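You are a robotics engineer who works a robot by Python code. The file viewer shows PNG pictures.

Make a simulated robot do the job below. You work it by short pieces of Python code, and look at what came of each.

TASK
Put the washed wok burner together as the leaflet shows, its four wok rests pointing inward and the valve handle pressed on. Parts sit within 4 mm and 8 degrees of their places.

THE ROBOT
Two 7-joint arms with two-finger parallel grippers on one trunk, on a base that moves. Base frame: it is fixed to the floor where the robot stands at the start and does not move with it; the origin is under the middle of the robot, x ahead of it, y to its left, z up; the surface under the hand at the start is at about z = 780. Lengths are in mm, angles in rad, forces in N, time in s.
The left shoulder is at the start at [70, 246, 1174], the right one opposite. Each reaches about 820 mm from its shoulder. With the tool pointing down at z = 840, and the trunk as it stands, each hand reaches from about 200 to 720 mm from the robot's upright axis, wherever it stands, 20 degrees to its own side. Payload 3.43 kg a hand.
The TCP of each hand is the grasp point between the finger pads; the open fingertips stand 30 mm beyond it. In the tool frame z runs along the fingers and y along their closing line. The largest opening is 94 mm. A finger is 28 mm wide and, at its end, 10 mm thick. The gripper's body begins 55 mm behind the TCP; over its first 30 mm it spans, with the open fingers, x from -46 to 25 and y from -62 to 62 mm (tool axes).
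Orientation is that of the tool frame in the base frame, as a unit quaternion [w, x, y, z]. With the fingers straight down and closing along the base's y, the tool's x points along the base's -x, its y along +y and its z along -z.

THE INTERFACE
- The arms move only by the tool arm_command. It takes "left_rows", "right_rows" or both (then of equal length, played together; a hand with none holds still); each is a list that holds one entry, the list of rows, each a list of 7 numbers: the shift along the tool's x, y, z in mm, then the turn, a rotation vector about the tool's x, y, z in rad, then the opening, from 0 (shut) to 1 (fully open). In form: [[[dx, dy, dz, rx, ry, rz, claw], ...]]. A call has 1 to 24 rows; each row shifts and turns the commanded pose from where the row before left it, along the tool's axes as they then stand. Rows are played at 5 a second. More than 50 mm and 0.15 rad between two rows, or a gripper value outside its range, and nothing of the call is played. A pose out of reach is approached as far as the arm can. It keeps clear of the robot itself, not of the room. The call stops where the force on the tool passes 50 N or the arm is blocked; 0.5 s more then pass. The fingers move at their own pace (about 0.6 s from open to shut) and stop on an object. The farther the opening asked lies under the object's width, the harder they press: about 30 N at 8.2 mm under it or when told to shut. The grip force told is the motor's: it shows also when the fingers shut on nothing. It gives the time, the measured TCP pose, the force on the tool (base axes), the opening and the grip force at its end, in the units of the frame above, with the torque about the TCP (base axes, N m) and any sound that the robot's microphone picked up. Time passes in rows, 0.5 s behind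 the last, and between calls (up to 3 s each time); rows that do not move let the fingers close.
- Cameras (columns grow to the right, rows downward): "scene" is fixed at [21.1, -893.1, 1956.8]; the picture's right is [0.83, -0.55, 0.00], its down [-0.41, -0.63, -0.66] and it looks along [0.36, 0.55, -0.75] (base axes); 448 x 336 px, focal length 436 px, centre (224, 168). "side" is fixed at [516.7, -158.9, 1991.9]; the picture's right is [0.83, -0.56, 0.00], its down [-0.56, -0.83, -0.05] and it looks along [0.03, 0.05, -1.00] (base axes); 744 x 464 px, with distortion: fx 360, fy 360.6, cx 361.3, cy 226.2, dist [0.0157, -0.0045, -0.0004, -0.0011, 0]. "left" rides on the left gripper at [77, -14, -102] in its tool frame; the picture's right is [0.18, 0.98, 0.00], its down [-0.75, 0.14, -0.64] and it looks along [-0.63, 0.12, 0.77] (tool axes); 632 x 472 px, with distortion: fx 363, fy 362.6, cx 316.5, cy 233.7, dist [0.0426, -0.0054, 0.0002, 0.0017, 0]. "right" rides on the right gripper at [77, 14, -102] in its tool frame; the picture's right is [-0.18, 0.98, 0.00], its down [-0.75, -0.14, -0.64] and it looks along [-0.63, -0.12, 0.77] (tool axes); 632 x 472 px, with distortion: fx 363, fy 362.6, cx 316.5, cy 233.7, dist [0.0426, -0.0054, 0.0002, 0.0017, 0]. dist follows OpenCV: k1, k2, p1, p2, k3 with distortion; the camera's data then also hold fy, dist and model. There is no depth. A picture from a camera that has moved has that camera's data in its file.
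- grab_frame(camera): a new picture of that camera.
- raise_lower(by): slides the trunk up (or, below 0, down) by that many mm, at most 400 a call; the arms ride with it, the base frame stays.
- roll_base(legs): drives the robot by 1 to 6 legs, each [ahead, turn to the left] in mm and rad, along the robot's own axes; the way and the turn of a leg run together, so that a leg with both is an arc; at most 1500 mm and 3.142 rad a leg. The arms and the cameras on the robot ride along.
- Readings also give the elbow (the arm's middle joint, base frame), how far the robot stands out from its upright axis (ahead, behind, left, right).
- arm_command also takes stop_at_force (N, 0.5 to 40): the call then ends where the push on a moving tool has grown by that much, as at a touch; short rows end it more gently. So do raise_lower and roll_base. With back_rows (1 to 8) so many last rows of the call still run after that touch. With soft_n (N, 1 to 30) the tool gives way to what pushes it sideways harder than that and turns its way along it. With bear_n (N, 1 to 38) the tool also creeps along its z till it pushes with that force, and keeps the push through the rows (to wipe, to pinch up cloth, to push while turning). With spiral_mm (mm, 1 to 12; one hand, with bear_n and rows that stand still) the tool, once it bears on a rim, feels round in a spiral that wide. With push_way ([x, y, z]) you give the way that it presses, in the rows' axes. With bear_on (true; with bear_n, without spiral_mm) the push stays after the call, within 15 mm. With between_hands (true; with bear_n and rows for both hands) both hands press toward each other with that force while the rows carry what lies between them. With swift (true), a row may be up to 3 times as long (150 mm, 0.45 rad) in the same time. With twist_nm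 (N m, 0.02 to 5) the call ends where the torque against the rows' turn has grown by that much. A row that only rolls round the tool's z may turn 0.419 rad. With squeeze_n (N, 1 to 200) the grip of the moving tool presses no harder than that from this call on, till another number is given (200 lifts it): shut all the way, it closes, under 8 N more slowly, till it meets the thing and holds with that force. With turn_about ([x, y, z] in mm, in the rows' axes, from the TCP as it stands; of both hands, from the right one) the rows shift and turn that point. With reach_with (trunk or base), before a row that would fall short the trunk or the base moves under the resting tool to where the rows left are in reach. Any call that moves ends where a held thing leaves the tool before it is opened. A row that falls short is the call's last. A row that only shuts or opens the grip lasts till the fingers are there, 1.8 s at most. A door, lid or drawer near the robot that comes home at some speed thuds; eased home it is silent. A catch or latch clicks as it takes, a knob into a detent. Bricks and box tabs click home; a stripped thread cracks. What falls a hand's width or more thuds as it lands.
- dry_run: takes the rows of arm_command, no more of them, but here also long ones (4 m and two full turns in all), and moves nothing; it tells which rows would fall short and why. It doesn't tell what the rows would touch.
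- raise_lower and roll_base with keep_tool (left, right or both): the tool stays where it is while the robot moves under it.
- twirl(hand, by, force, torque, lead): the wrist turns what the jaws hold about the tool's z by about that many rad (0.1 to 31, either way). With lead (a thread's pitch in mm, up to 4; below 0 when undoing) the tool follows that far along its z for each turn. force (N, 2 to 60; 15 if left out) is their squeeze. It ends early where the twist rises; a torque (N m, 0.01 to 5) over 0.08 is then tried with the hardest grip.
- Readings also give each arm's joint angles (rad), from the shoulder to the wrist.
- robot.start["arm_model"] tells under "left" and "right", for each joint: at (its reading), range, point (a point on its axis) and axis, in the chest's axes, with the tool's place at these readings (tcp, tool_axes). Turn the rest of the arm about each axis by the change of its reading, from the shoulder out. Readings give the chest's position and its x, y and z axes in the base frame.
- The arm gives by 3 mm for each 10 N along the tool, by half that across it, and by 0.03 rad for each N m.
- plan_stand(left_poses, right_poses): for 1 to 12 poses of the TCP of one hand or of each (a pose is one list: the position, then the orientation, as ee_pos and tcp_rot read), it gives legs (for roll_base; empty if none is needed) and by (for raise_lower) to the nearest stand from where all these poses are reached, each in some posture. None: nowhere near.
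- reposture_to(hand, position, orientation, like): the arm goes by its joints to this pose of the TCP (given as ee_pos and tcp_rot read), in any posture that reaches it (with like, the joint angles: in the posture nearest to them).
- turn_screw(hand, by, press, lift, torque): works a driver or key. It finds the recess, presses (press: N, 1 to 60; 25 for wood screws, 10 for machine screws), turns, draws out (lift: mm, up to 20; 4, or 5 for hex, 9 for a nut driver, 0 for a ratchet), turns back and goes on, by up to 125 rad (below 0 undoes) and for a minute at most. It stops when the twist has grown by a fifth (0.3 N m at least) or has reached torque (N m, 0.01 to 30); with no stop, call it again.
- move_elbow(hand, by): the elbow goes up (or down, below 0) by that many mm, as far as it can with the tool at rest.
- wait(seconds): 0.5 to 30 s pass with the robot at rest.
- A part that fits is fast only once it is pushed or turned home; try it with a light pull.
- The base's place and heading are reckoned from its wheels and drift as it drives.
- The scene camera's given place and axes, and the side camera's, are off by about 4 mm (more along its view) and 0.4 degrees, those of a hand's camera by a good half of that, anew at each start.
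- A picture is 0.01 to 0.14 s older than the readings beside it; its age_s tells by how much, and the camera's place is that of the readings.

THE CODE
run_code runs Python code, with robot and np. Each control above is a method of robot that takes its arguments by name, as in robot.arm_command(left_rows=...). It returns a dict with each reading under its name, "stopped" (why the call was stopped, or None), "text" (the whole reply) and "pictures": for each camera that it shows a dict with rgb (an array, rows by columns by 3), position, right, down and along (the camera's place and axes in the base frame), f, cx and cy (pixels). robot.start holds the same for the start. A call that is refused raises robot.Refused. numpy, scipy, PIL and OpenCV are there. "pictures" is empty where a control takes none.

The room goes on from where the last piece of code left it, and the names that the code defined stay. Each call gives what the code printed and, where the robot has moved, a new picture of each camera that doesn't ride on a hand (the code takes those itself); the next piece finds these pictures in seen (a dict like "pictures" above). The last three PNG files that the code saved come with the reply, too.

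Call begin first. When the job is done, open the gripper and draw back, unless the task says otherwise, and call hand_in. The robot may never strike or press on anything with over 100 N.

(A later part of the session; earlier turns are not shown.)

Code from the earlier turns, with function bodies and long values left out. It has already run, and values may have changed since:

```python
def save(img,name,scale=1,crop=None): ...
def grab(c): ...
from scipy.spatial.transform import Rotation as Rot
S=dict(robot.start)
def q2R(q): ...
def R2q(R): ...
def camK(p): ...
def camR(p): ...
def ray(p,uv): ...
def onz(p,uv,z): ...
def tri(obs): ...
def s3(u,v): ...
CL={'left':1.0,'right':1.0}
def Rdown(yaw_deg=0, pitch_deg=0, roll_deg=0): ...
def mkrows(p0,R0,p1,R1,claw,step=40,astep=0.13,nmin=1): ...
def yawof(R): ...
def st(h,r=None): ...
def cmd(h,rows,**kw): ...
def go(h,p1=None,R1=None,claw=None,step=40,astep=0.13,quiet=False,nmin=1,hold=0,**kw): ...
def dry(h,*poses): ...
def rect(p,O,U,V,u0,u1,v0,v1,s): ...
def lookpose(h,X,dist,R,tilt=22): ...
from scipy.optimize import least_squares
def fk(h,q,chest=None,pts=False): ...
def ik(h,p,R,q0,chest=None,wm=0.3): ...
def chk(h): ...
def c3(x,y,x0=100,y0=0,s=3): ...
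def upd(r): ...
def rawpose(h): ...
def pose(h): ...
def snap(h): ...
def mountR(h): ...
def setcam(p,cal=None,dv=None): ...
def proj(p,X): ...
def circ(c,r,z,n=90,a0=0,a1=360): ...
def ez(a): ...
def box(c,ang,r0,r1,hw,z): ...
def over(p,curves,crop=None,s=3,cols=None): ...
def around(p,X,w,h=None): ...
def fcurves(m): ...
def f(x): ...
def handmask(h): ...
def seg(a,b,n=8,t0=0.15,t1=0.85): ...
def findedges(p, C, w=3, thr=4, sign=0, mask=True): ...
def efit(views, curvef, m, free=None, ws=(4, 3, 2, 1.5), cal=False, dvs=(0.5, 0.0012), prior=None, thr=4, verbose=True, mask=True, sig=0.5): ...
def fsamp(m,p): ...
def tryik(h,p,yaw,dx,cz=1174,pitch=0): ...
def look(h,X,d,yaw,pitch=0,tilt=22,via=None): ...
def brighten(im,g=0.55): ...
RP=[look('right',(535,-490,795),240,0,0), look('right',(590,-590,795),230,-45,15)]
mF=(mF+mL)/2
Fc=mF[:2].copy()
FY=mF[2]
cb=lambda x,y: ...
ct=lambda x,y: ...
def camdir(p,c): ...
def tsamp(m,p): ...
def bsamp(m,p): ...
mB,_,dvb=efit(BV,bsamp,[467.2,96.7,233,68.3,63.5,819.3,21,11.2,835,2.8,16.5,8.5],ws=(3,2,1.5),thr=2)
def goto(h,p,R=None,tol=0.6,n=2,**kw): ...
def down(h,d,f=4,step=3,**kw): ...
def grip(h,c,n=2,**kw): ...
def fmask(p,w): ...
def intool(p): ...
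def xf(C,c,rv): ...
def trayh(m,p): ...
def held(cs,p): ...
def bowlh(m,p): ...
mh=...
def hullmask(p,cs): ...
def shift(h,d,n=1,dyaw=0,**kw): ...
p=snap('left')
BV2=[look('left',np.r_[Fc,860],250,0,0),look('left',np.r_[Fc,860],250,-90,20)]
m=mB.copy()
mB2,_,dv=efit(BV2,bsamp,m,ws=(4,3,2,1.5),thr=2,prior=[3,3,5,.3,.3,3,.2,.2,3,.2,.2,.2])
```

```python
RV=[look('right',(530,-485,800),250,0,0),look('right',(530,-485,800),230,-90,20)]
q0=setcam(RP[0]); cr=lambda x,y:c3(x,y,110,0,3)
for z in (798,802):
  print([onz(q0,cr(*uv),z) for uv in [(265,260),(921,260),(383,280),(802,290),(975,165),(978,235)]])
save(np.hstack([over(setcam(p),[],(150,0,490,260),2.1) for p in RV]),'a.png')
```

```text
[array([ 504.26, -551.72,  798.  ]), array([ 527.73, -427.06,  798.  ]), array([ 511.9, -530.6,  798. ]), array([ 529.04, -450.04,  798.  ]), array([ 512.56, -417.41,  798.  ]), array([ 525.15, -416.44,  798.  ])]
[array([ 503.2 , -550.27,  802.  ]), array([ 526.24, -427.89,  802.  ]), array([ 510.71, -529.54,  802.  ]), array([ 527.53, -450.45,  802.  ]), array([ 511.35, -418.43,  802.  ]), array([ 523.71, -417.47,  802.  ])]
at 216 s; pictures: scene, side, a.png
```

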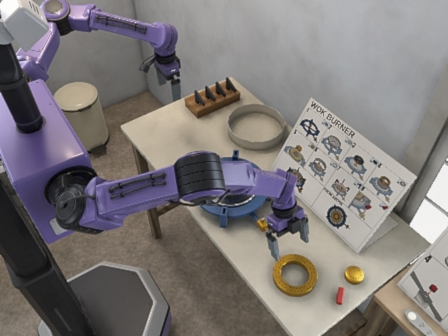

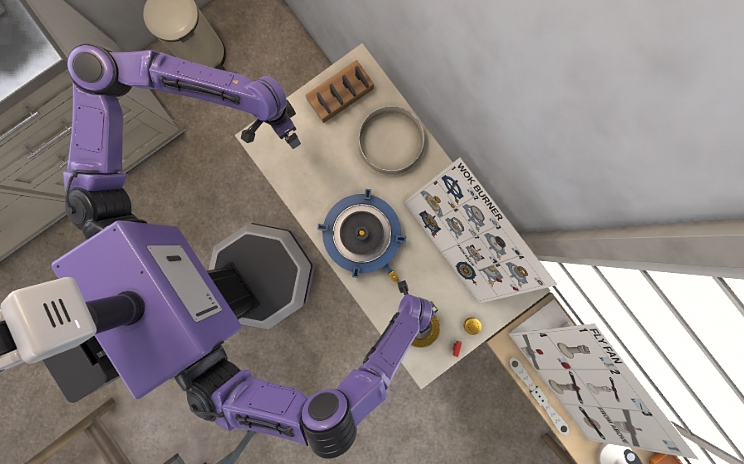

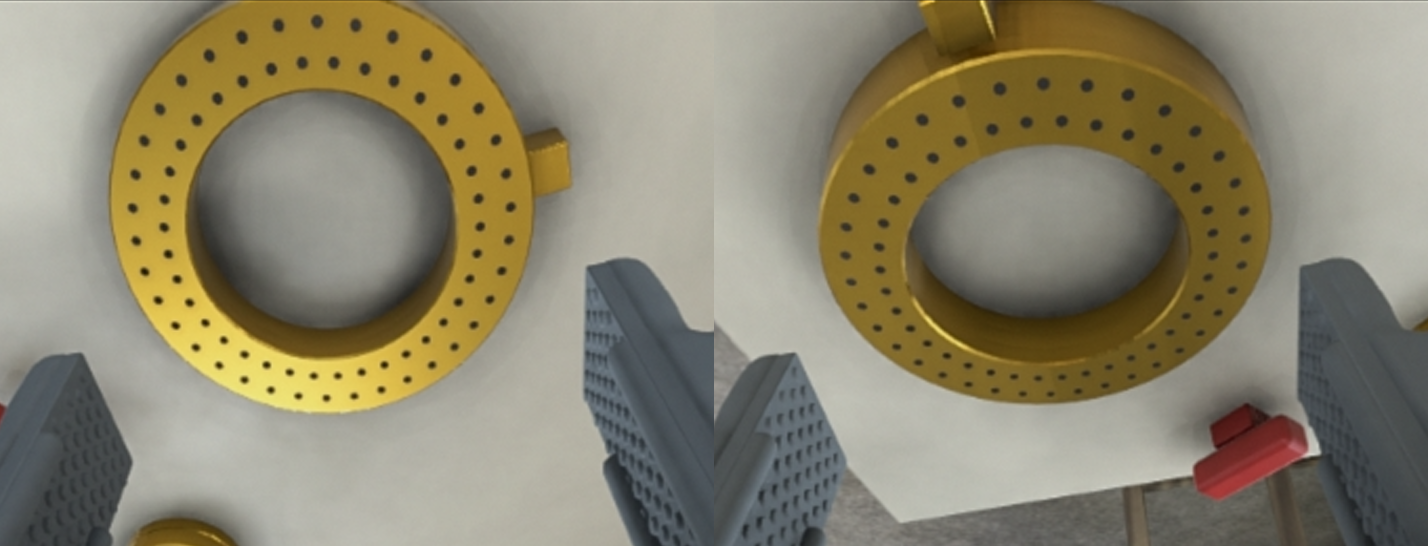

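```python
# x,y,ang,Ro,Ri,ztop,lug r,lug hw,lug z,zbot
def rsamp(m,p):
    cd=camdir(p,m); b=box(m,m[2],m[3]+1,m[6],m[7],m[8])
    return [circ(m,m[3],m[5],40,cd+75,cd+285),circ(m,m[4],m[5],24,cd-60,cd+60),circ(m,m[4],m[9],20,cd+130,cd+230),seg(b[0],b[1],5),seg(b[1],b[2],5),seg(b[2],b[3],5)]
views=RV+[RP[0],RP[2]]
mR,_,dv=efit(views,rsamp,[525,-490,95,62.5,40,801,74,6.5,798,780],ws=(6,4,3,2,1.5),prior=[5,5,5,2,2,3,2,1,3,2])
ims=[over(setcam(p,None,d),rsamp(mR,p),(150,0,490,260),2.1) for p,d in zip(views,dv)]
save(np.vstack([np.hstack(ims[:2]),np.hstack(ims[2:])]),'a.png')
```

```text
m [ 524.82 -490.76   94.7    63.4    41.18  801.23   75.24    6.75  795.18  780.01] 
sd [0.28 0.28 0.11 0.19 0.12 0.57 0.26 0.1  0.66 0.61]
n,medres [(97, 0.17), (91, 0.16), (96, 0.14), (94, 0.19)]
at 216 s; pictures: a.png
```

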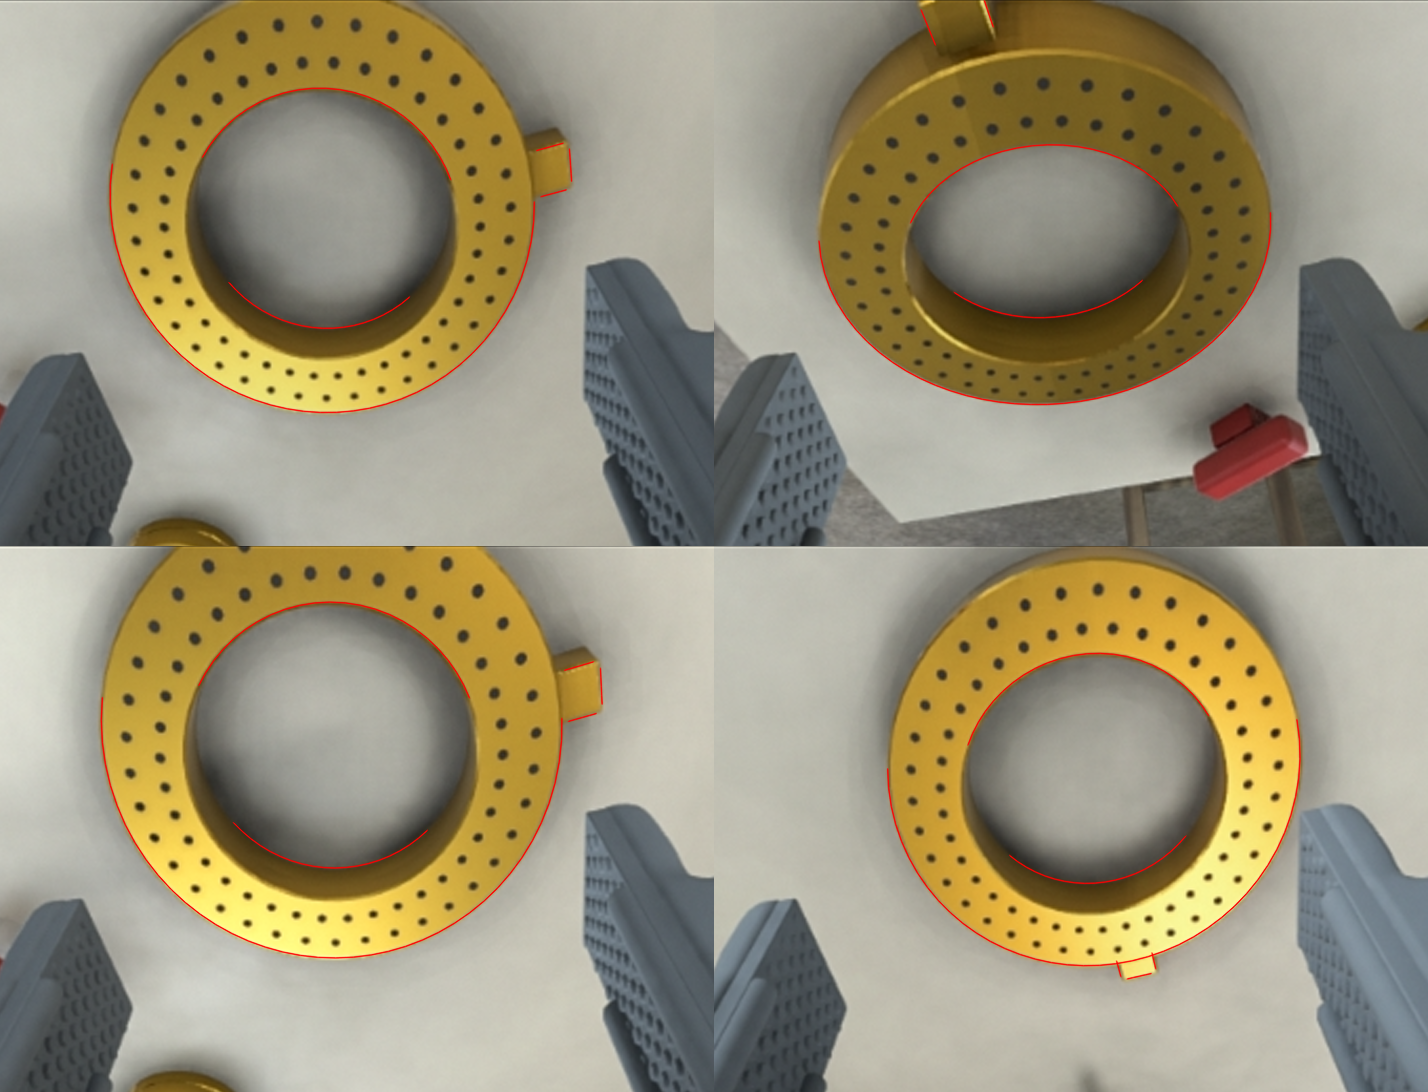

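```python
def flo(m,p):
    cd=camdir(p,m); return bsamp(m,p)[:2]+[circ(m,m[4],m[12],30,cd+125,cd+235)]
mm,_,_=efit(BV2,flo,np.r_[mB2,852.],free=[0,1,5,12],ws=(4,3,2,1.5),thr=2)
ZFL=mm[12]-mm[5]+863.0; print('floor',ZFL)
yr=mR[2]-180; gp=np.r_[mR[:2],0]+51.2*ez(mR[2]+90)
go('right',gp+[0,0,900],Rdown(yr),claw=0.45)
goto('right',gp+[0,0,845],Rdown(yr))
p=snap('right'); mk=fmask(p,S['right_gripper_width'])
m2,_,_=efit([p],rsamp,mR,free=[0,1],ws=(4,3,2,1.5),mask=mk,dvs=(0.01,1e-5)); ph=p
save(over(setcam(p),rsamp(mR,p),(0,0,632,330),2),'a.png')
```

```text
m [ 537.06 -128.47  182.73   69.31   64.31  863.08   22.09   11.48  878.88    3.1    16.75    8.42  851.2 ] 
sd [0.38 0.37 0.39 0.4 ]
n,medres [(129, 0.08), (147, 0.09)]
floor 851.1269299369128
right t 217.1 pos [ 472.75 -496.03  900.35] yaw -85.1 z [0.003, -0.001, -1.0] F [0.4, -0.1, -0.1] T [0.0, 0.01, -0.01] w 42.8 gf 0.0 stopped: None
   | right joints allow a turn about the tool's z of: [2.269, -5.061]
right t 219.2 pos [ 474.23 -495.2   844.8 ] yaw -85.2 z [0.002, 0.001, -1.0] F [0.5, 0.0, 0.3] T [0.0, -0.02, 0.01] w 42.8 gf 0.3 stopped: None
   | right joints allow a turn about the tool's z of: [2.269, -5.061]
m [ 525.31 -491.06   94.7    63.4    41.18  801.23   75.24    6.75  795.18  780.01] 
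sd [0.09 0.08]
n,medres [(58, 0.44)]
at 220 s; pictures: scene, side, a.png
```

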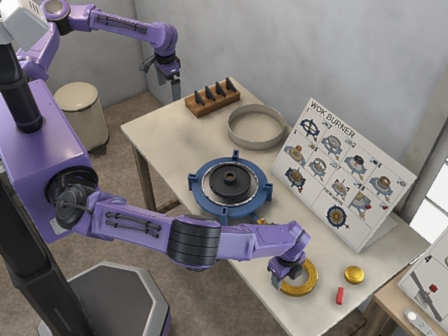

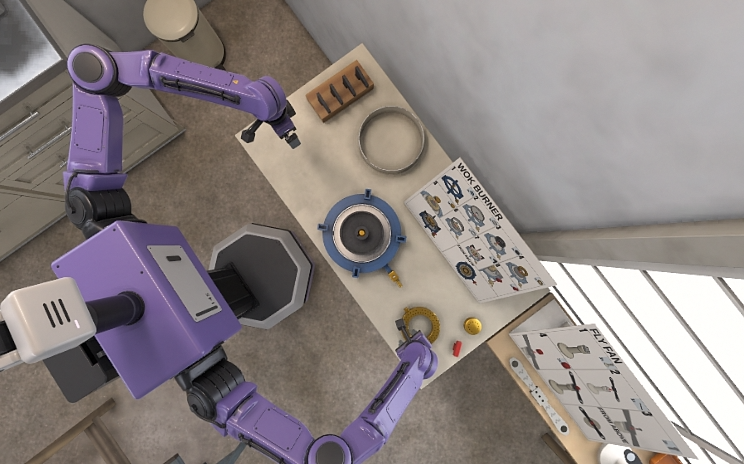

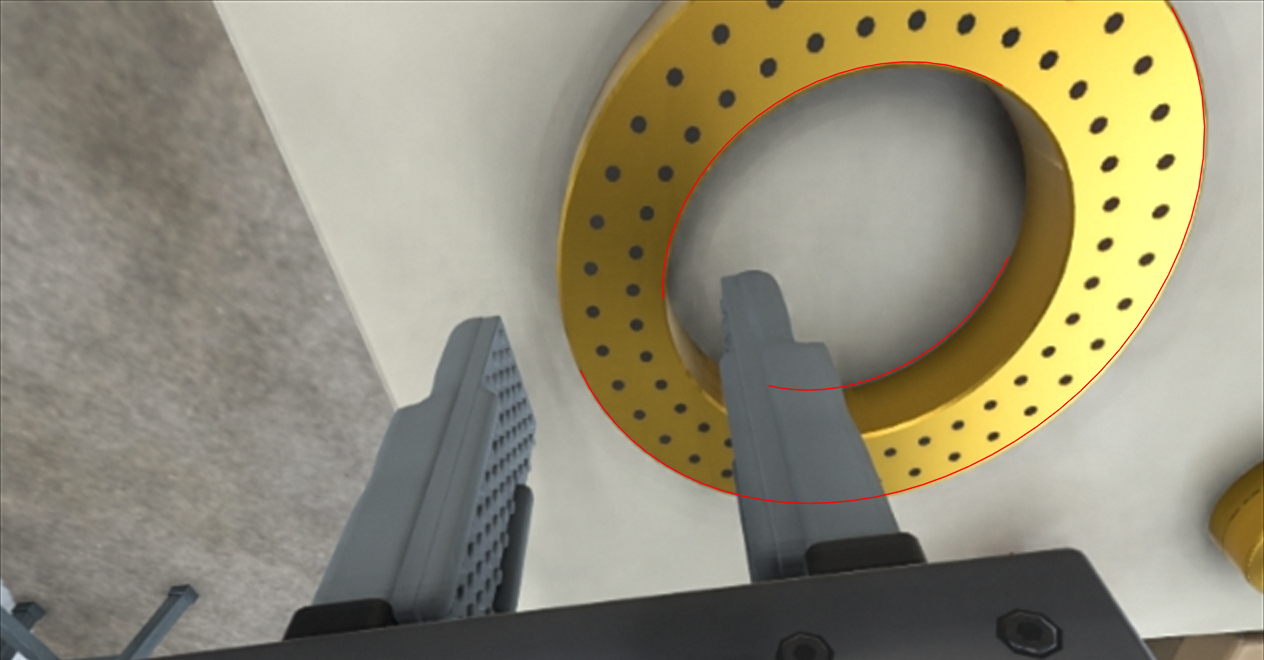

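```python
from scipy import ndimage as ndi
def blobs(p):
    im=p['rgb'].astype(float); g=im[...,0]
    bg=ndi.grey_closing(g,size=(15,15)); yel=ndi.grey_closing(im[...,0]-im[...,2],size=(15,15))
    m=(g<0.62*bg)&(yel>50)
    lab,n=ndi.label(m); out=[]
    for i,sl in enumerate(ndi.find_objects(lab)):
        a=(lab[sl]==i+1); h,w=a.shape
        if 4<=a.sum()<=130 and max(h,w)<=14 and a.sum()>0.55*h*w and sl[0].start>0:
            yy,xx=np.nonzero(a); ww=(bg[sl]-g[sl])[a]; out.append((sl[1].start+(xx*ww).sum()/ww.sum(),sl[0].start+(yy*ww).sum()/ww.sum()))
    return np.array(out)
X=onz(setcam(RV[0],None,dv[0]),blobs(RV[0]),801.6)-np.r_[mR[:2],0]
rr=np.hypot(X[:,0],X[:,1]); aa=(np.degrees(np.arctan2(X[:,1],X[:,0]))-mR[2])%360
for lo,hi in [(44,51),(52,60)]:
    k=(rr>lo)&(rr<hi); print(k.sum(),rr[k].mean(),np.sort(aa[k]).round(1))
down('right',pose('right')[0][2]-820.5,4,2.5)
grip('right',0.0,3)
pg=snap('right'); GR=pose('right')
go('right',GR[0]+[0,0,20],None,step=4,hold=3)
p=snap('right'); st('right')
save(np.vstack([over(setcam(x),[],(150,0,632,260),2) for x in (pg,p)]),'a.png')
```

```text
36 47.72591487291709 [ 10.   20.1  30.1  40.3  50.4  60.4  70.5  80.5  90.6 100.7 110.8 120.8 130.8 140.8 150.7 160.6 170.7 180.5 190.5 200.3 210.4 220.3 230.2 240.  250.1 260.
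 269.9 280.  289.9 299.9 309.9 319.7 329.8 339.8 349.9 360. ]
36 56.67259411241038 [  5.   15.1  25.1  35.2  45.2  55.3  65.4  75.4  85.5  95.6 105.7 115.7 125.6 135.7 145.7 155.6 165.7 175.6 185.6 195.6 205.4 215.3 225.4 235.2 245.  255.1
 264.9 274.9 284.8 294.9 304.8 315.  324.9 334.9 344.9 355. ]
right t 222.1 pos [ 474.04 -496.59  820.16] yaw -85.3 z [0.001, 0.0, -1.0] F [0.4, 0.3, 0.5] T [0.01, -0.02, -0.03] w 42.8 gf 0.1 stopped: None
   | right joints allow a turn about the tool's z of: [2.269, -4.887]
right t 223.0 pos [ 473.96 -496.64  820.06] yaw -85.2 z [0.001, 0.001, -1.0] F [-1.0, 0.2, -0.1] T [-0.02, 0.0, 0.07] w 25.0 gf 29.7 stopped: None
   | right joints allow a turn about the tool's z of: [2.269, -4.887]
right t 225.3 pos [ 474.09 -495.79  840.46] yaw -85.2 z [-0.002, -0.002, -1.0] F [0.3, -0.3, -6.7] T [0.0, 0.31, 0.01] w 24.8 gf 29.8 stopped: None
   | right joints allow a turn about the tool's z of: [2.269, -5.061]
right t 225.8 pos [ 474.11 -496.29  841.05] yaw -85.2 z [-0.001, -0.002, -1.0] F [-1.3, 0.3, -6.2] T [-0.03, 0.35, -0.02] w 24.8 gf 30.6 stopped: None
at 226 s; pictures: scene, side, a.png
```

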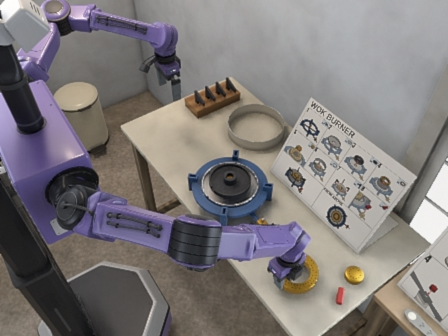

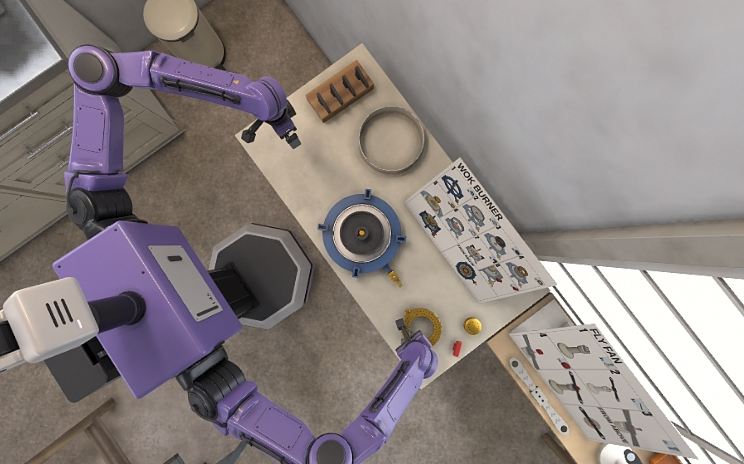

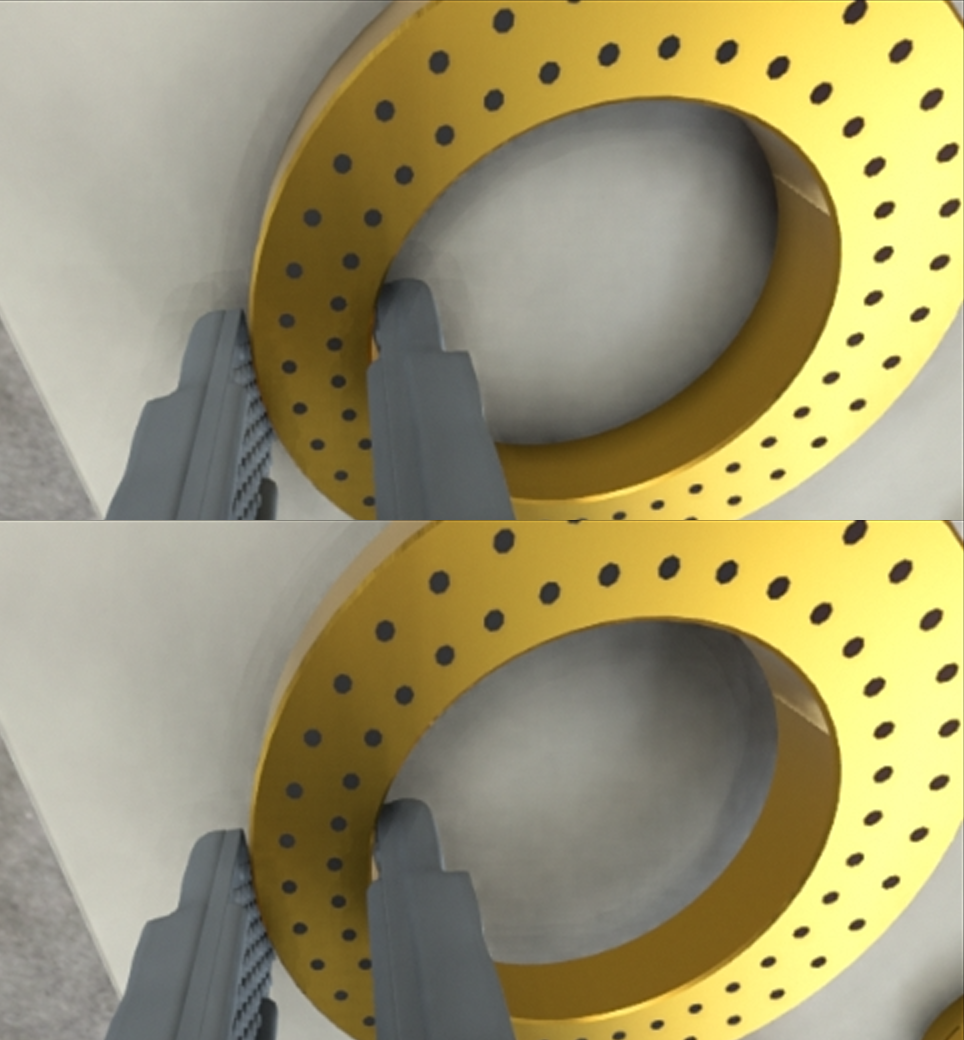

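```python
HOL=np.vstack([[47.7*ez(10*k) for k in range(36)],[56.65*ez(10*k+5) for k in range(36)]])
def ringpose(q,m0):
    # q: calibrated cam ; m: centre of top face xyz, tilt x,y, lug angle(deg)
    B=blobs(q); m=np.array(m0,float)
    def P3(m): return xf(Rot.from_euler('z',m[5],degrees=True).apply(HOL),m[:3],[m[3],m[4],0])
    for thr in (8,4,2,1.5):
        uv=proj(q,P3(m)); d=np.linalg.norm(B[:,None]-uv[None],axis=2); j=d.argmin(1); k=d.min(1)<thr
        s=least_squares(lambda x:(proj(q,P3(x)[j[k]])-B[k]).ravel(),m,x_scale=[1,1,1,.01,.01,1]); m=s.x
    print('ring',m[:3],'tilt',np.degrees(m[3:5]),'ang',round(m[5],2),k.sum(),round(np.std(s.fun),2)); return m
for x in (pg,p): mrh=ringpose(setcam(intool(x)),[-0.7,51.2,-18.5,0,0,180])
go('right',GR[0]+[0,0,130],None,step=12,quiet=True)
Bc=np.array([537.2,-128.5]); BA=182.7
def ringtarget(c,ang,ztop):
    Rt=Rot.from_euler('z',ang-mrh[5],degrees=True).as_matrix()@Rot.from_rotvec([-mrh[3],-mrh[4],0]).as_matrix()
    return np.r_[c,ztop]-Rt@mrh[:3],Rt@Rdown(0)
tp_,Rt=ringtarget(Bc,BA,930); print(tp_)
go('right',tp_,Rt,step=20,astep=0.09)
tp_,Rt=ringtarget(Bc,BA,905)
goto('right',tp_,Rt,step=8)
p=snap('right'); mk=fmask(p,S['right_gripper_width'])
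mrh=ringpose(setcam(intool(p)),mrh)
def ringh(m): return [xf(Rot.from_euler('z',m[5],degrees=True).apply(C),m[:3],[m[3],m[4],0]) for C in [circ((0,0),63.4,0),circ((0,0),63.4,-22),circ((0,0),41.2,0),circ((0,0),41.2,-22),box((0,0),0,63,75,6.75,-6)]]
save(brighten(over(setcam(p),held(ringh(mrh),p)[1::2]+bsamp(mB2,p)+fcurves(mF),(0,0,632,330),2),0.7),'a.png')
```

```text
ring [ -0.11  51.19 -19.4 ] tilt [ 0.01 -0.13] ang 179.87 58 0.08
ring [ -0.07  51.2  -19.46] tilt [-0.07 -0.07] ang 179.84 58 0.07
[ 539.85 -179.65  949.4 ]
right t 232.4 pos [ 538.93 -180.63  950.86] yaw 3.1 z [0.008, 0.0, -1.0] F [0.0, 0.3, -4.7] T [-0.29, -0.01, 0.02] w 25.0 gf 30.2 stopped: None
   | right joints allow a turn about the tool's z of: [2.793, -4.363]
right t 235.7 pos [ 539.73 -179.72  923.59] yaw 3.0 z [-0.005, 0.003, -1.0] F [0.2, 0.6, -5.3] T [-0.3, 0.0, 0.0] w 25.0 gf 29.6 stopped: None
   | right joints allow a turn about the tool's z of: [2.967, -4.363]
ring [ -0.05  51.2  -19.56] tilt [-0.13 -0.08] ang 179.82 58 0.08
at 236 s; pictures: scene, side, a.png
```

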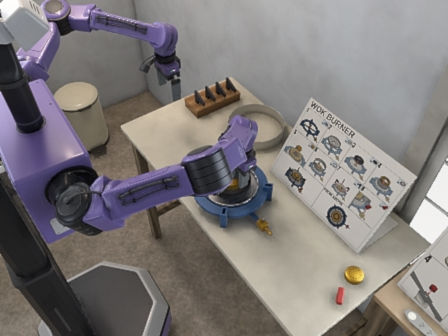

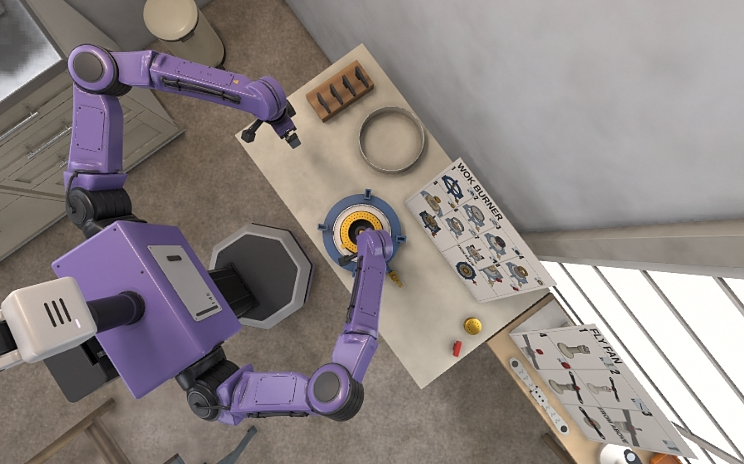

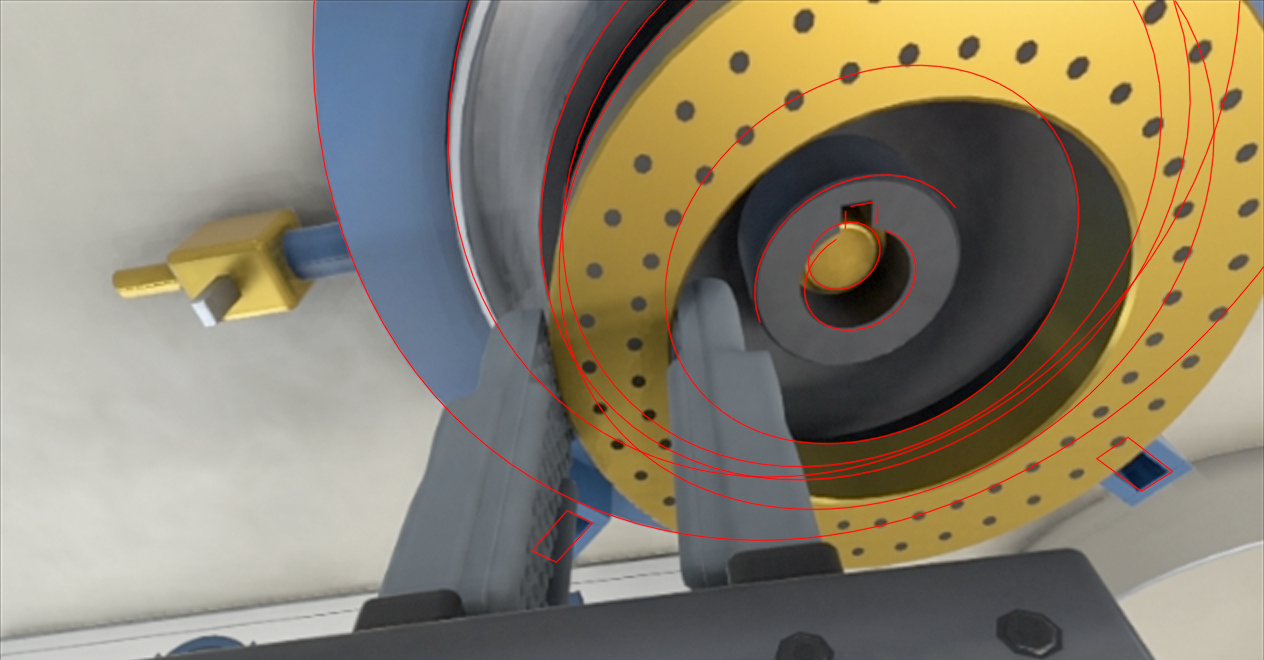

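```python
tp_,Rt=ringtarget(Bc,BA,888)
goto('right',tp_,Rt,step=5,n=1)
def hubs(m,p):
    c=m[:2];a=BA; z=m[2]; k=box(c,a,11.48,16.75,3.1,z); cd=camdir(p,m)
    return [circ(c,22.05,z,30,cd+80,cd+280),circ(c,11.48,z,36,a+25,a+335),seg(k[0],k[1],5),seg(k[1],k[2],5),seg(k[2],k[3],5)]
def rel():
    global p
    p=snap('right')
    mh_,_,_=efit([p],hubs,[Bc[0],Bc[1],878.3],ws=(4,3,2,1.5),mask=mk,thr=2,dvs=(0.01,1e-5),prior=[3,3,0.7])
    q=setcam(p); w=held([[mrh[:3]]],p)[0][0]
    mr=ringpose(q,np.r_[w,0,0,BA])
    print('hub-ring',mh_[:2]-mr[:2],mh_[2]-mr[2])
    save(brighten(over(q,hubs(mh_,p)+bsamp(mB2,p)[:2],(200,0,632,300),3),0.7),'a.png')
    return mh_[:2]-mr[:2],mr
d,mr=rel()
```

```text
right t 238.2 pos [ 540.43 -179.38  907.51] yaw 3.1 z [0.0, 0.002, -1.0] F [0.3, -0.4, -7.0] T [-0.3, -0.01, 0.0] w 25.0 gf 29.9 stopped: None
   | right joints allow a turn about the tool's z of: [2.967, -4.363]
m [ 536.56 -129.04  877.91] 
sd [0.26 0.15 0.45]
n,medres [(53, 0.12)]
ring [ 537.7  -128.32  887.95] tilt [-0.1  -0.09] ang 182.85 58 0.08
hub-ring [-1.14 -0.71] -10.044082391179586
at 239 s; pictures: scene, side, a.png
```

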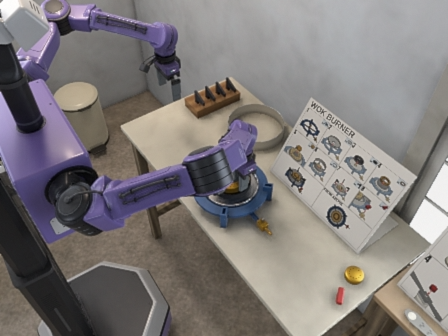

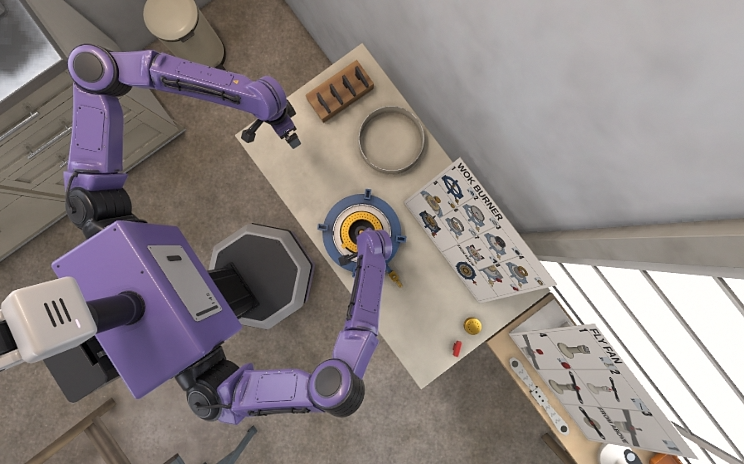

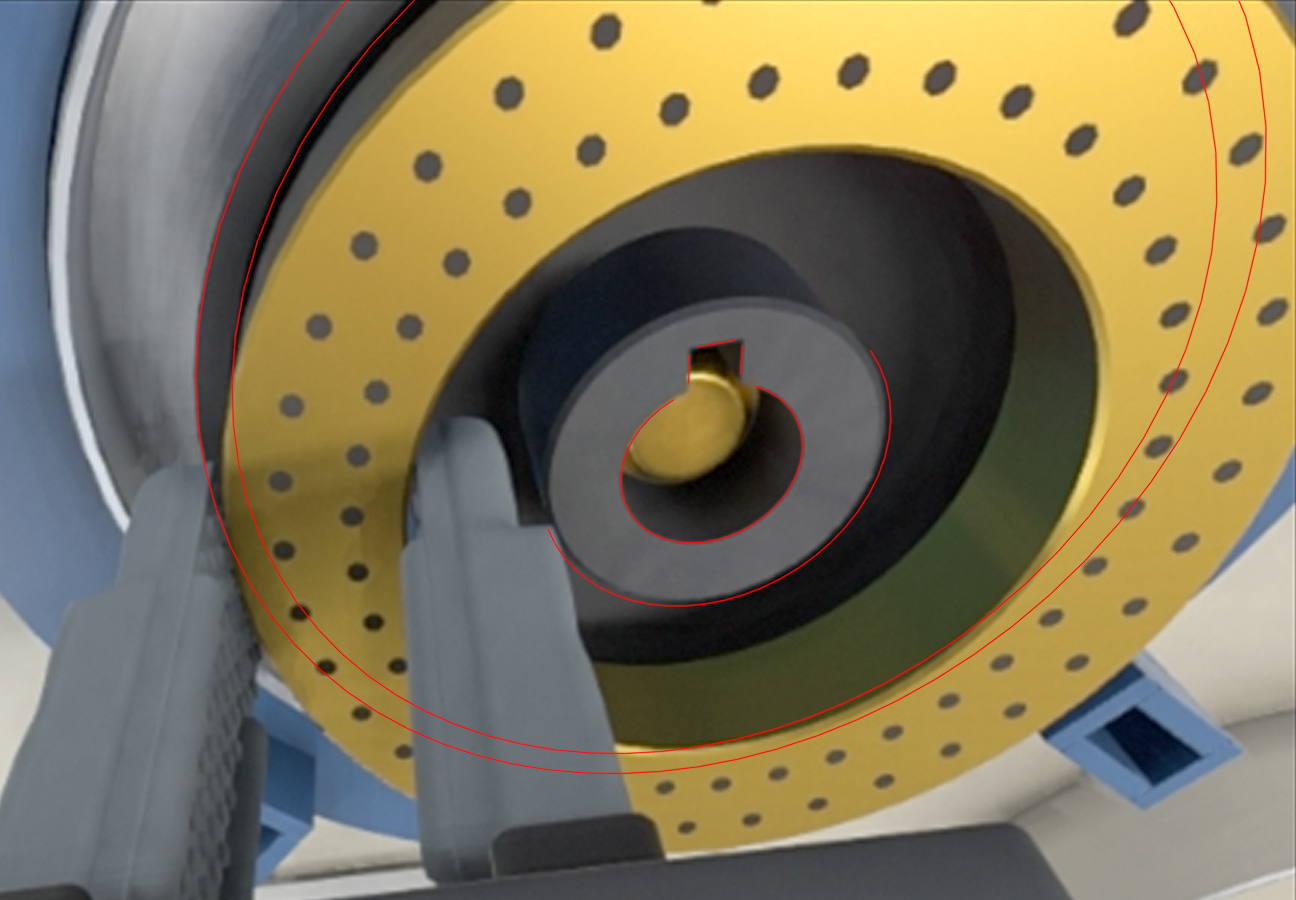

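```python
shift('right',[d[0]*0.85,d[1]*0.85,0],dyaw=-0.1)
d,mr=rel()
r=down('right',19,4,1.0)
d,mr=rel(); st('right')
```

```text
m [ 536.03 -128.59  877.71] 
sd [0.26 0.15 0.45]
n,medres [(53, 0.13)]
ring [ 536.85 -128.64  887.89] tilt [0.05 0.16] ang 182.29 58 0.08
hub-ring [-0.82  0.05] -10.181620698033953
right t 244.0 pos [ 539.75 -180.26  891.44] yaw 2.5 z [-0.002, 0.002, -1.0] F [0.0, 0.1, -5.7] T [-0.37, -0.07, 0.03] w 25.0 gf 30.6 stopped: stopped in row 18 (right hand): the force on the tool changed by as much as was asked; the commanded pose now lies on the row's line, as far along as the tool got
   | right joints allow a turn about the tool's z of: [2.967, -4.363]
   | stopped in row 18 (right hand): the force on the tool changed by as much as was asked; the commanded pose now lies on the row's line, as far along as the tool got
m [ 536.19 -129.78  877.76] 
sd [0.28 0.18 0.47]
n,medres [(42, 0.15)]
ring [ 537.42 -129.14  871.96] tilt [-0.07  0.01] ang 182.33 58 0.09
hub-ring [-1.23 -0.64] 5.797947886479392
right t 244.5 pos [ 539.75 -180.32  891.44] yaw 2.5 z [-0.002, 0.002, -1.0] F [-0.9, 0.3, -4.3] T [-0.31, -0.07, 0.0] w 25.0 gf 29.7 stopped: None
at 244 s; pictures: scene, side, a.png
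```

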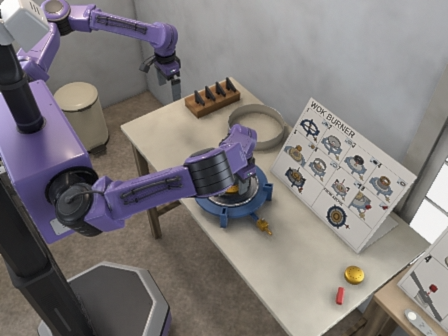

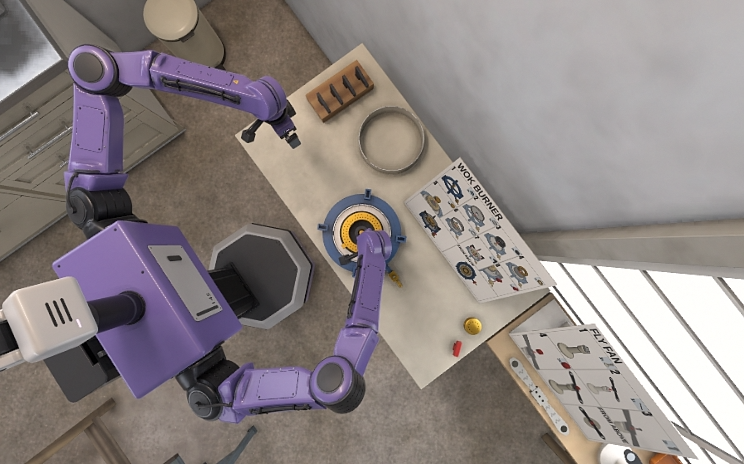

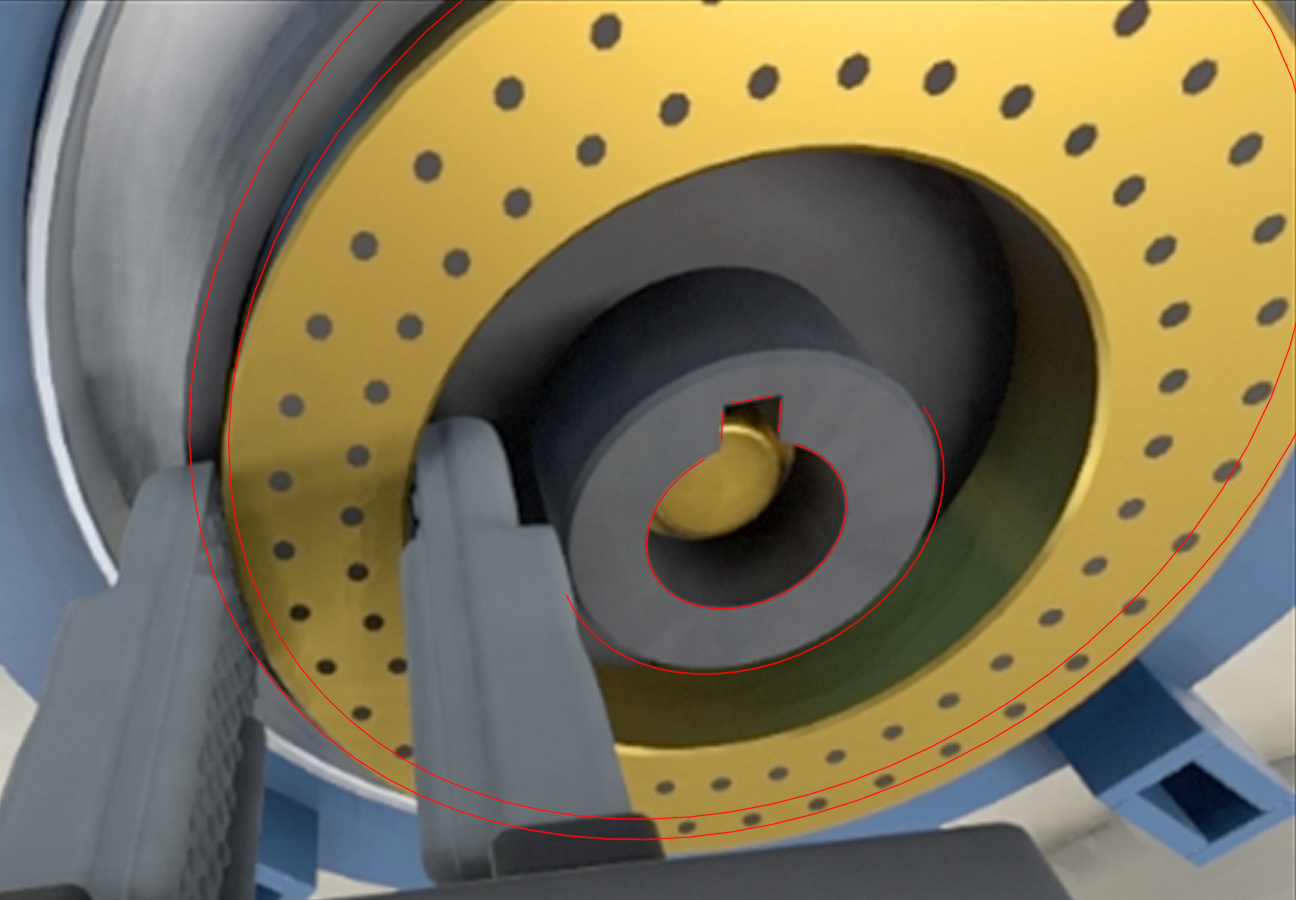

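```python
shift('right',[0,0,0.5]); grip('right',0.32,3)
shift('right',[0,0,45],6); st('right')
go('right',pose('right')[0]+[0,0,30],None,claw=1.0,quiet=True)
RV2=[look('right',np.r_[Fc,860],270,0,0,26),look('right',np.r_[Fc,860],250,90,25)]
for p in RV2: mr=ringpose(setcam(p),[537,-128.6,872.5,0,0,182.5])
save(brighten(np.hstack([over(setcam(p),[],(110,0,530,300),1.7) for p in RV2]),0.7),'a.png')
```

```text
right t 246.7 pos [ 540.09 -180.18  891.65] yaw 2.5 z [0.002, 0.004, -1.0] F [-0.3, -0.8, -0.2] T [0.01, 0.02, 0.04] w 30.1 gf 0.1 stopped: None
   | right joints allow a turn about the tool's z of: [2.967, -4.363]
right t 248.3 pos [ 539.03 -180.54  935.53] yaw 2.5 z [0.002, 0.005, -1.0] F [-0.1, -0.1, 0.6] T [-0.04, 0.02, 0.0] w 30.1 gf 0.0 stopped: None
ring [ 537.36 -128.69  870.75] tilt [ 0.   -0.01] ang 182.38 72 0.11
ring [ 537.85 -128.24  871.23] tilt [0.05 0.02] ang 182.3 61 0.1
at 254 s; pictures: scene, side, a.png
```

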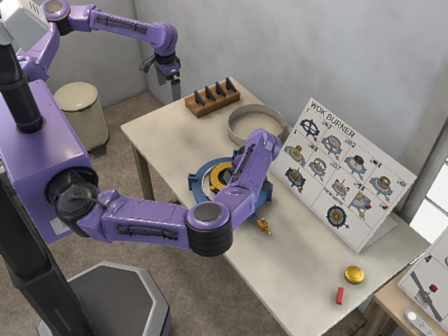

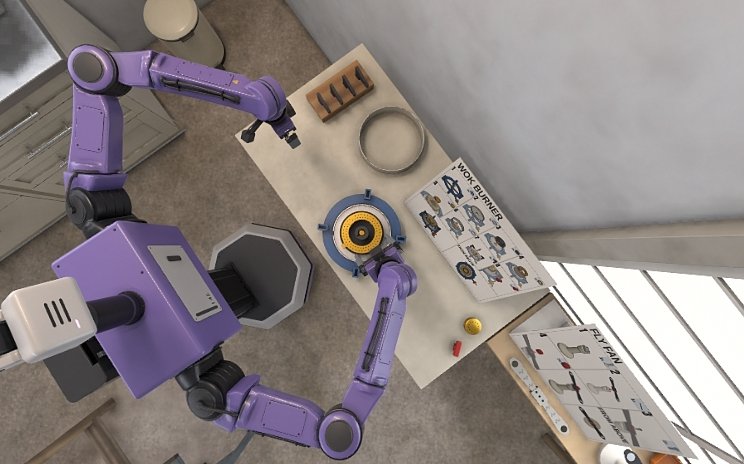

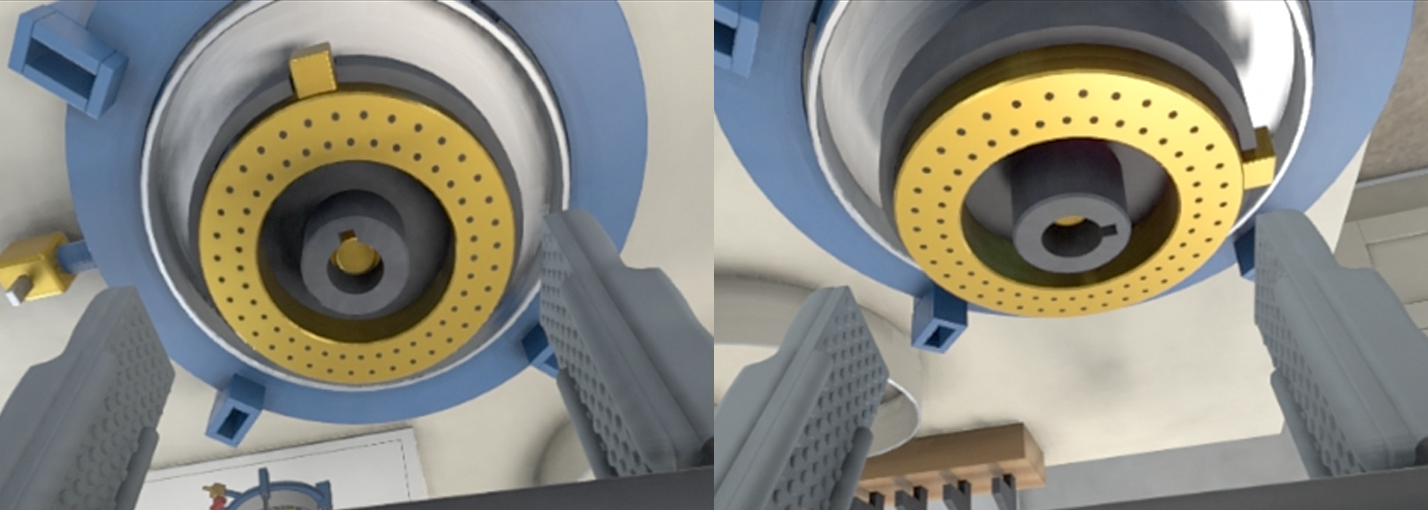

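```python
go('right',[480,-300,1030],Rdown(45),quiet=True)
go('right',[440,-330,1030],Rdown(0))
r=upd(robot.roll_base(legs=[[110,0]])); print(r['text'])
for h in ('left','right'): print(rawpose(h)[0],fk(h,S[h+'_joint angles'])[0])
```

```text
right t 258.0 pos [ 440.81 -330.54 1029.85] yaw 0.3 z [-0.003, -0.006, -1.0] F [-0.7, 0.7, 0.0] T [0.02, 0.0, 0.04] w 93.8 gf 0.1 stopped: None
   | right joints allow a turn about the tool's z of: [3.316, -4.363]
time_s: 259.9
left_ee_pos: [629.5, 230.6, 1020.2]
left_tcp_rot: [0.0, -0.004, 1.0, 0.0]
left_contact_force: [0.5, 0.1, 0.6]
left_torque: [0.02, 0.0, 0.01]
left_gripper_width: 94.0
left_gripper_force: 0.1
left_joint angles: [1.998, 0.857, 1.141, 1.731, -0.785, -1.723, 1.33]
left_elbow: [377.0, 448.7, 1246.0]
right_ee_pos: [551.2, -330.3, 1029.9]
right_tcp_rot: [-0.002, -0.006, 1.0, -0.003]
right_contact_force: [-0.3, -0.1, -0.2]
right_torque: [0.0, -0.03, 0.0]
right_gripper_width: 93.8
right_gripper_force: 0.0
right_joint angles: [2.491, 1.213, 0.684, 2.026, -0.777, -1.752, 1.196]
right_elbow: [272.5, -509.7, 1252.1]
trunk travel left (down, up): [-752.0, 88.0]
robot x, y, heading: [110.1, 2.4, 0.004]
stands out: [572.0, 272.0, 524.0, 587.0]
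chest position: [109.2, 0.6, 1172.4]
chest axes: [[1.0, 0.0014, 0.0009], [-0.0014, 1.0, 0.0], [-0.0009, -0.0001, 1.0]]
[ 629.5  230.6 1020.2] [ 628.06  231.28 1020.67]
[ 551.2 -330.3 1029.9] [ 549.49 -328.69 1030.67]
at 260 s; pictures: scene, side
```

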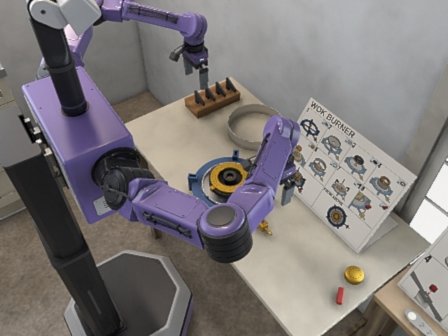

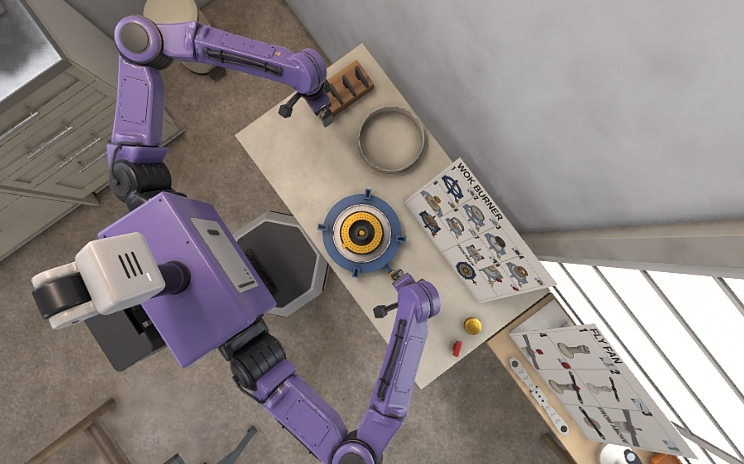

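```python
CV=[look('right',(668,-583,795),210,0,0),look('right',(668,-583,795),200,-70,25),look('right',(668,-583,795),200,0,40)]
save(np.hstack([over(setcam(p),[],around(setcam(p),(668,-583,795),70),3.4) for p in CV]),'a.png')
```

```text
at 268 s; pictures: scene, side, a.png
```

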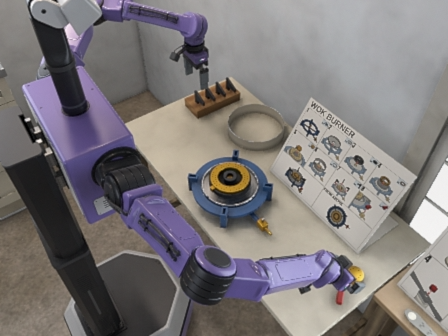

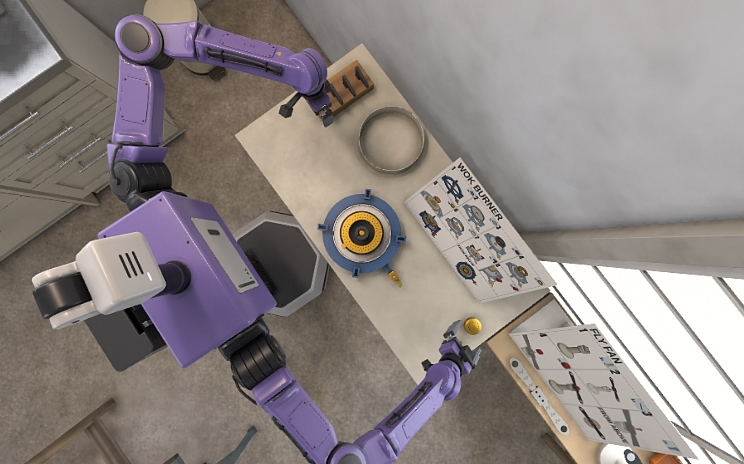

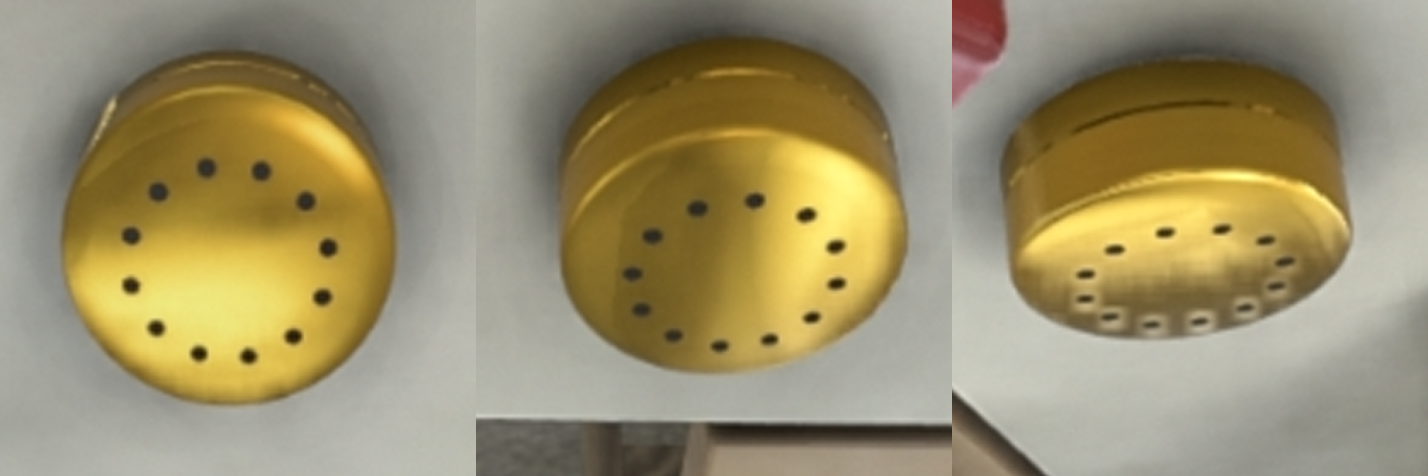

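```python
def nearblobs(q,X,rad):
    B=blobs(q); return B[np.linalg.norm(B-proj(q,np.array(X,float)),axis=1)<rad]
obs=[]
for p in CV:
    q=setcam(p); B=nearblobs(q,(668,-583,803),45); print(len(B)); obs.append((q,B))
def f(x):
    return np.concatenate([np.linalg.norm(onz(q,B,x[2])[:,:2]-x[:2],axis=1)-x[3] for q,B in obs if len(B)])
s=least_squares(f,[668,-583,803,16],loss='soft_l1',f_scale=0.3); print(s.x,np.std(s.fun)); cap=s.x
def csamp(m,p):
    cd=camdir(p,m); return [circ(m,m[2],m[3],30,cd+95,cd+265),circ(m,m[2],m[4],16,cd-60,cd+60)]
mC,_,dv=efit(CV,csamp,[cap[0],cap[1],27.5,cap[2]-2.5,780],ws=(4,3,2))
save(np.hstack([over(setcam(p,None,d),csamp(mC,p)+[circ(cap,cap[3],cap[2])],around(setcam(p),(668,-583,795),70),3.4) for p,d in zip(CV,dv)]),'a.png')
go('right',pose('right')[0]+[0,0,50],None,quiet=True)
go('right',[cap[0],cap[1],900],Rdown(0),claw=0.85,quiet=True)
goto('right',[cap[0],cap[1],850],Rdown(0))
p=snap('right'); q=setcam(p); B=nearblobs(q,cap[:3],55); X=onz(q,B,cap[2]); print(len(B),X.mean(0))
save(over(q,csamp(mC,p)+[circ(cap,cap[3],cap[2])],(100,0,532,300),2.5),'b.png')
```

```text
12
12
10
[ 670.84 -585.39  799.91   15.88] 1.32444460576302
m [ 670.72 -585.3    26.47  797.51  780.54] 
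sd [0.45 0.37 0.15 0.57 0.6 ]
n,medres [(45, 0.16), (46, 0.25), (45, 0.26)]
right t 272.0 pos [ 670.81 -585.44  849.91] yaw 0.1 z [-0.002, -0.001, -1.0] F [-0.3, 0.1, -0.7] T [0.0, -0.03, -0.03] w 80.1 gf 0.0 stopped: None
   | right joints allow a turn about the tool's z of: [3.316, -2.967]
12 [ 671.38 -585.9   799.91]
at 272 s; pictures: scene, side, a.png, b.png
```

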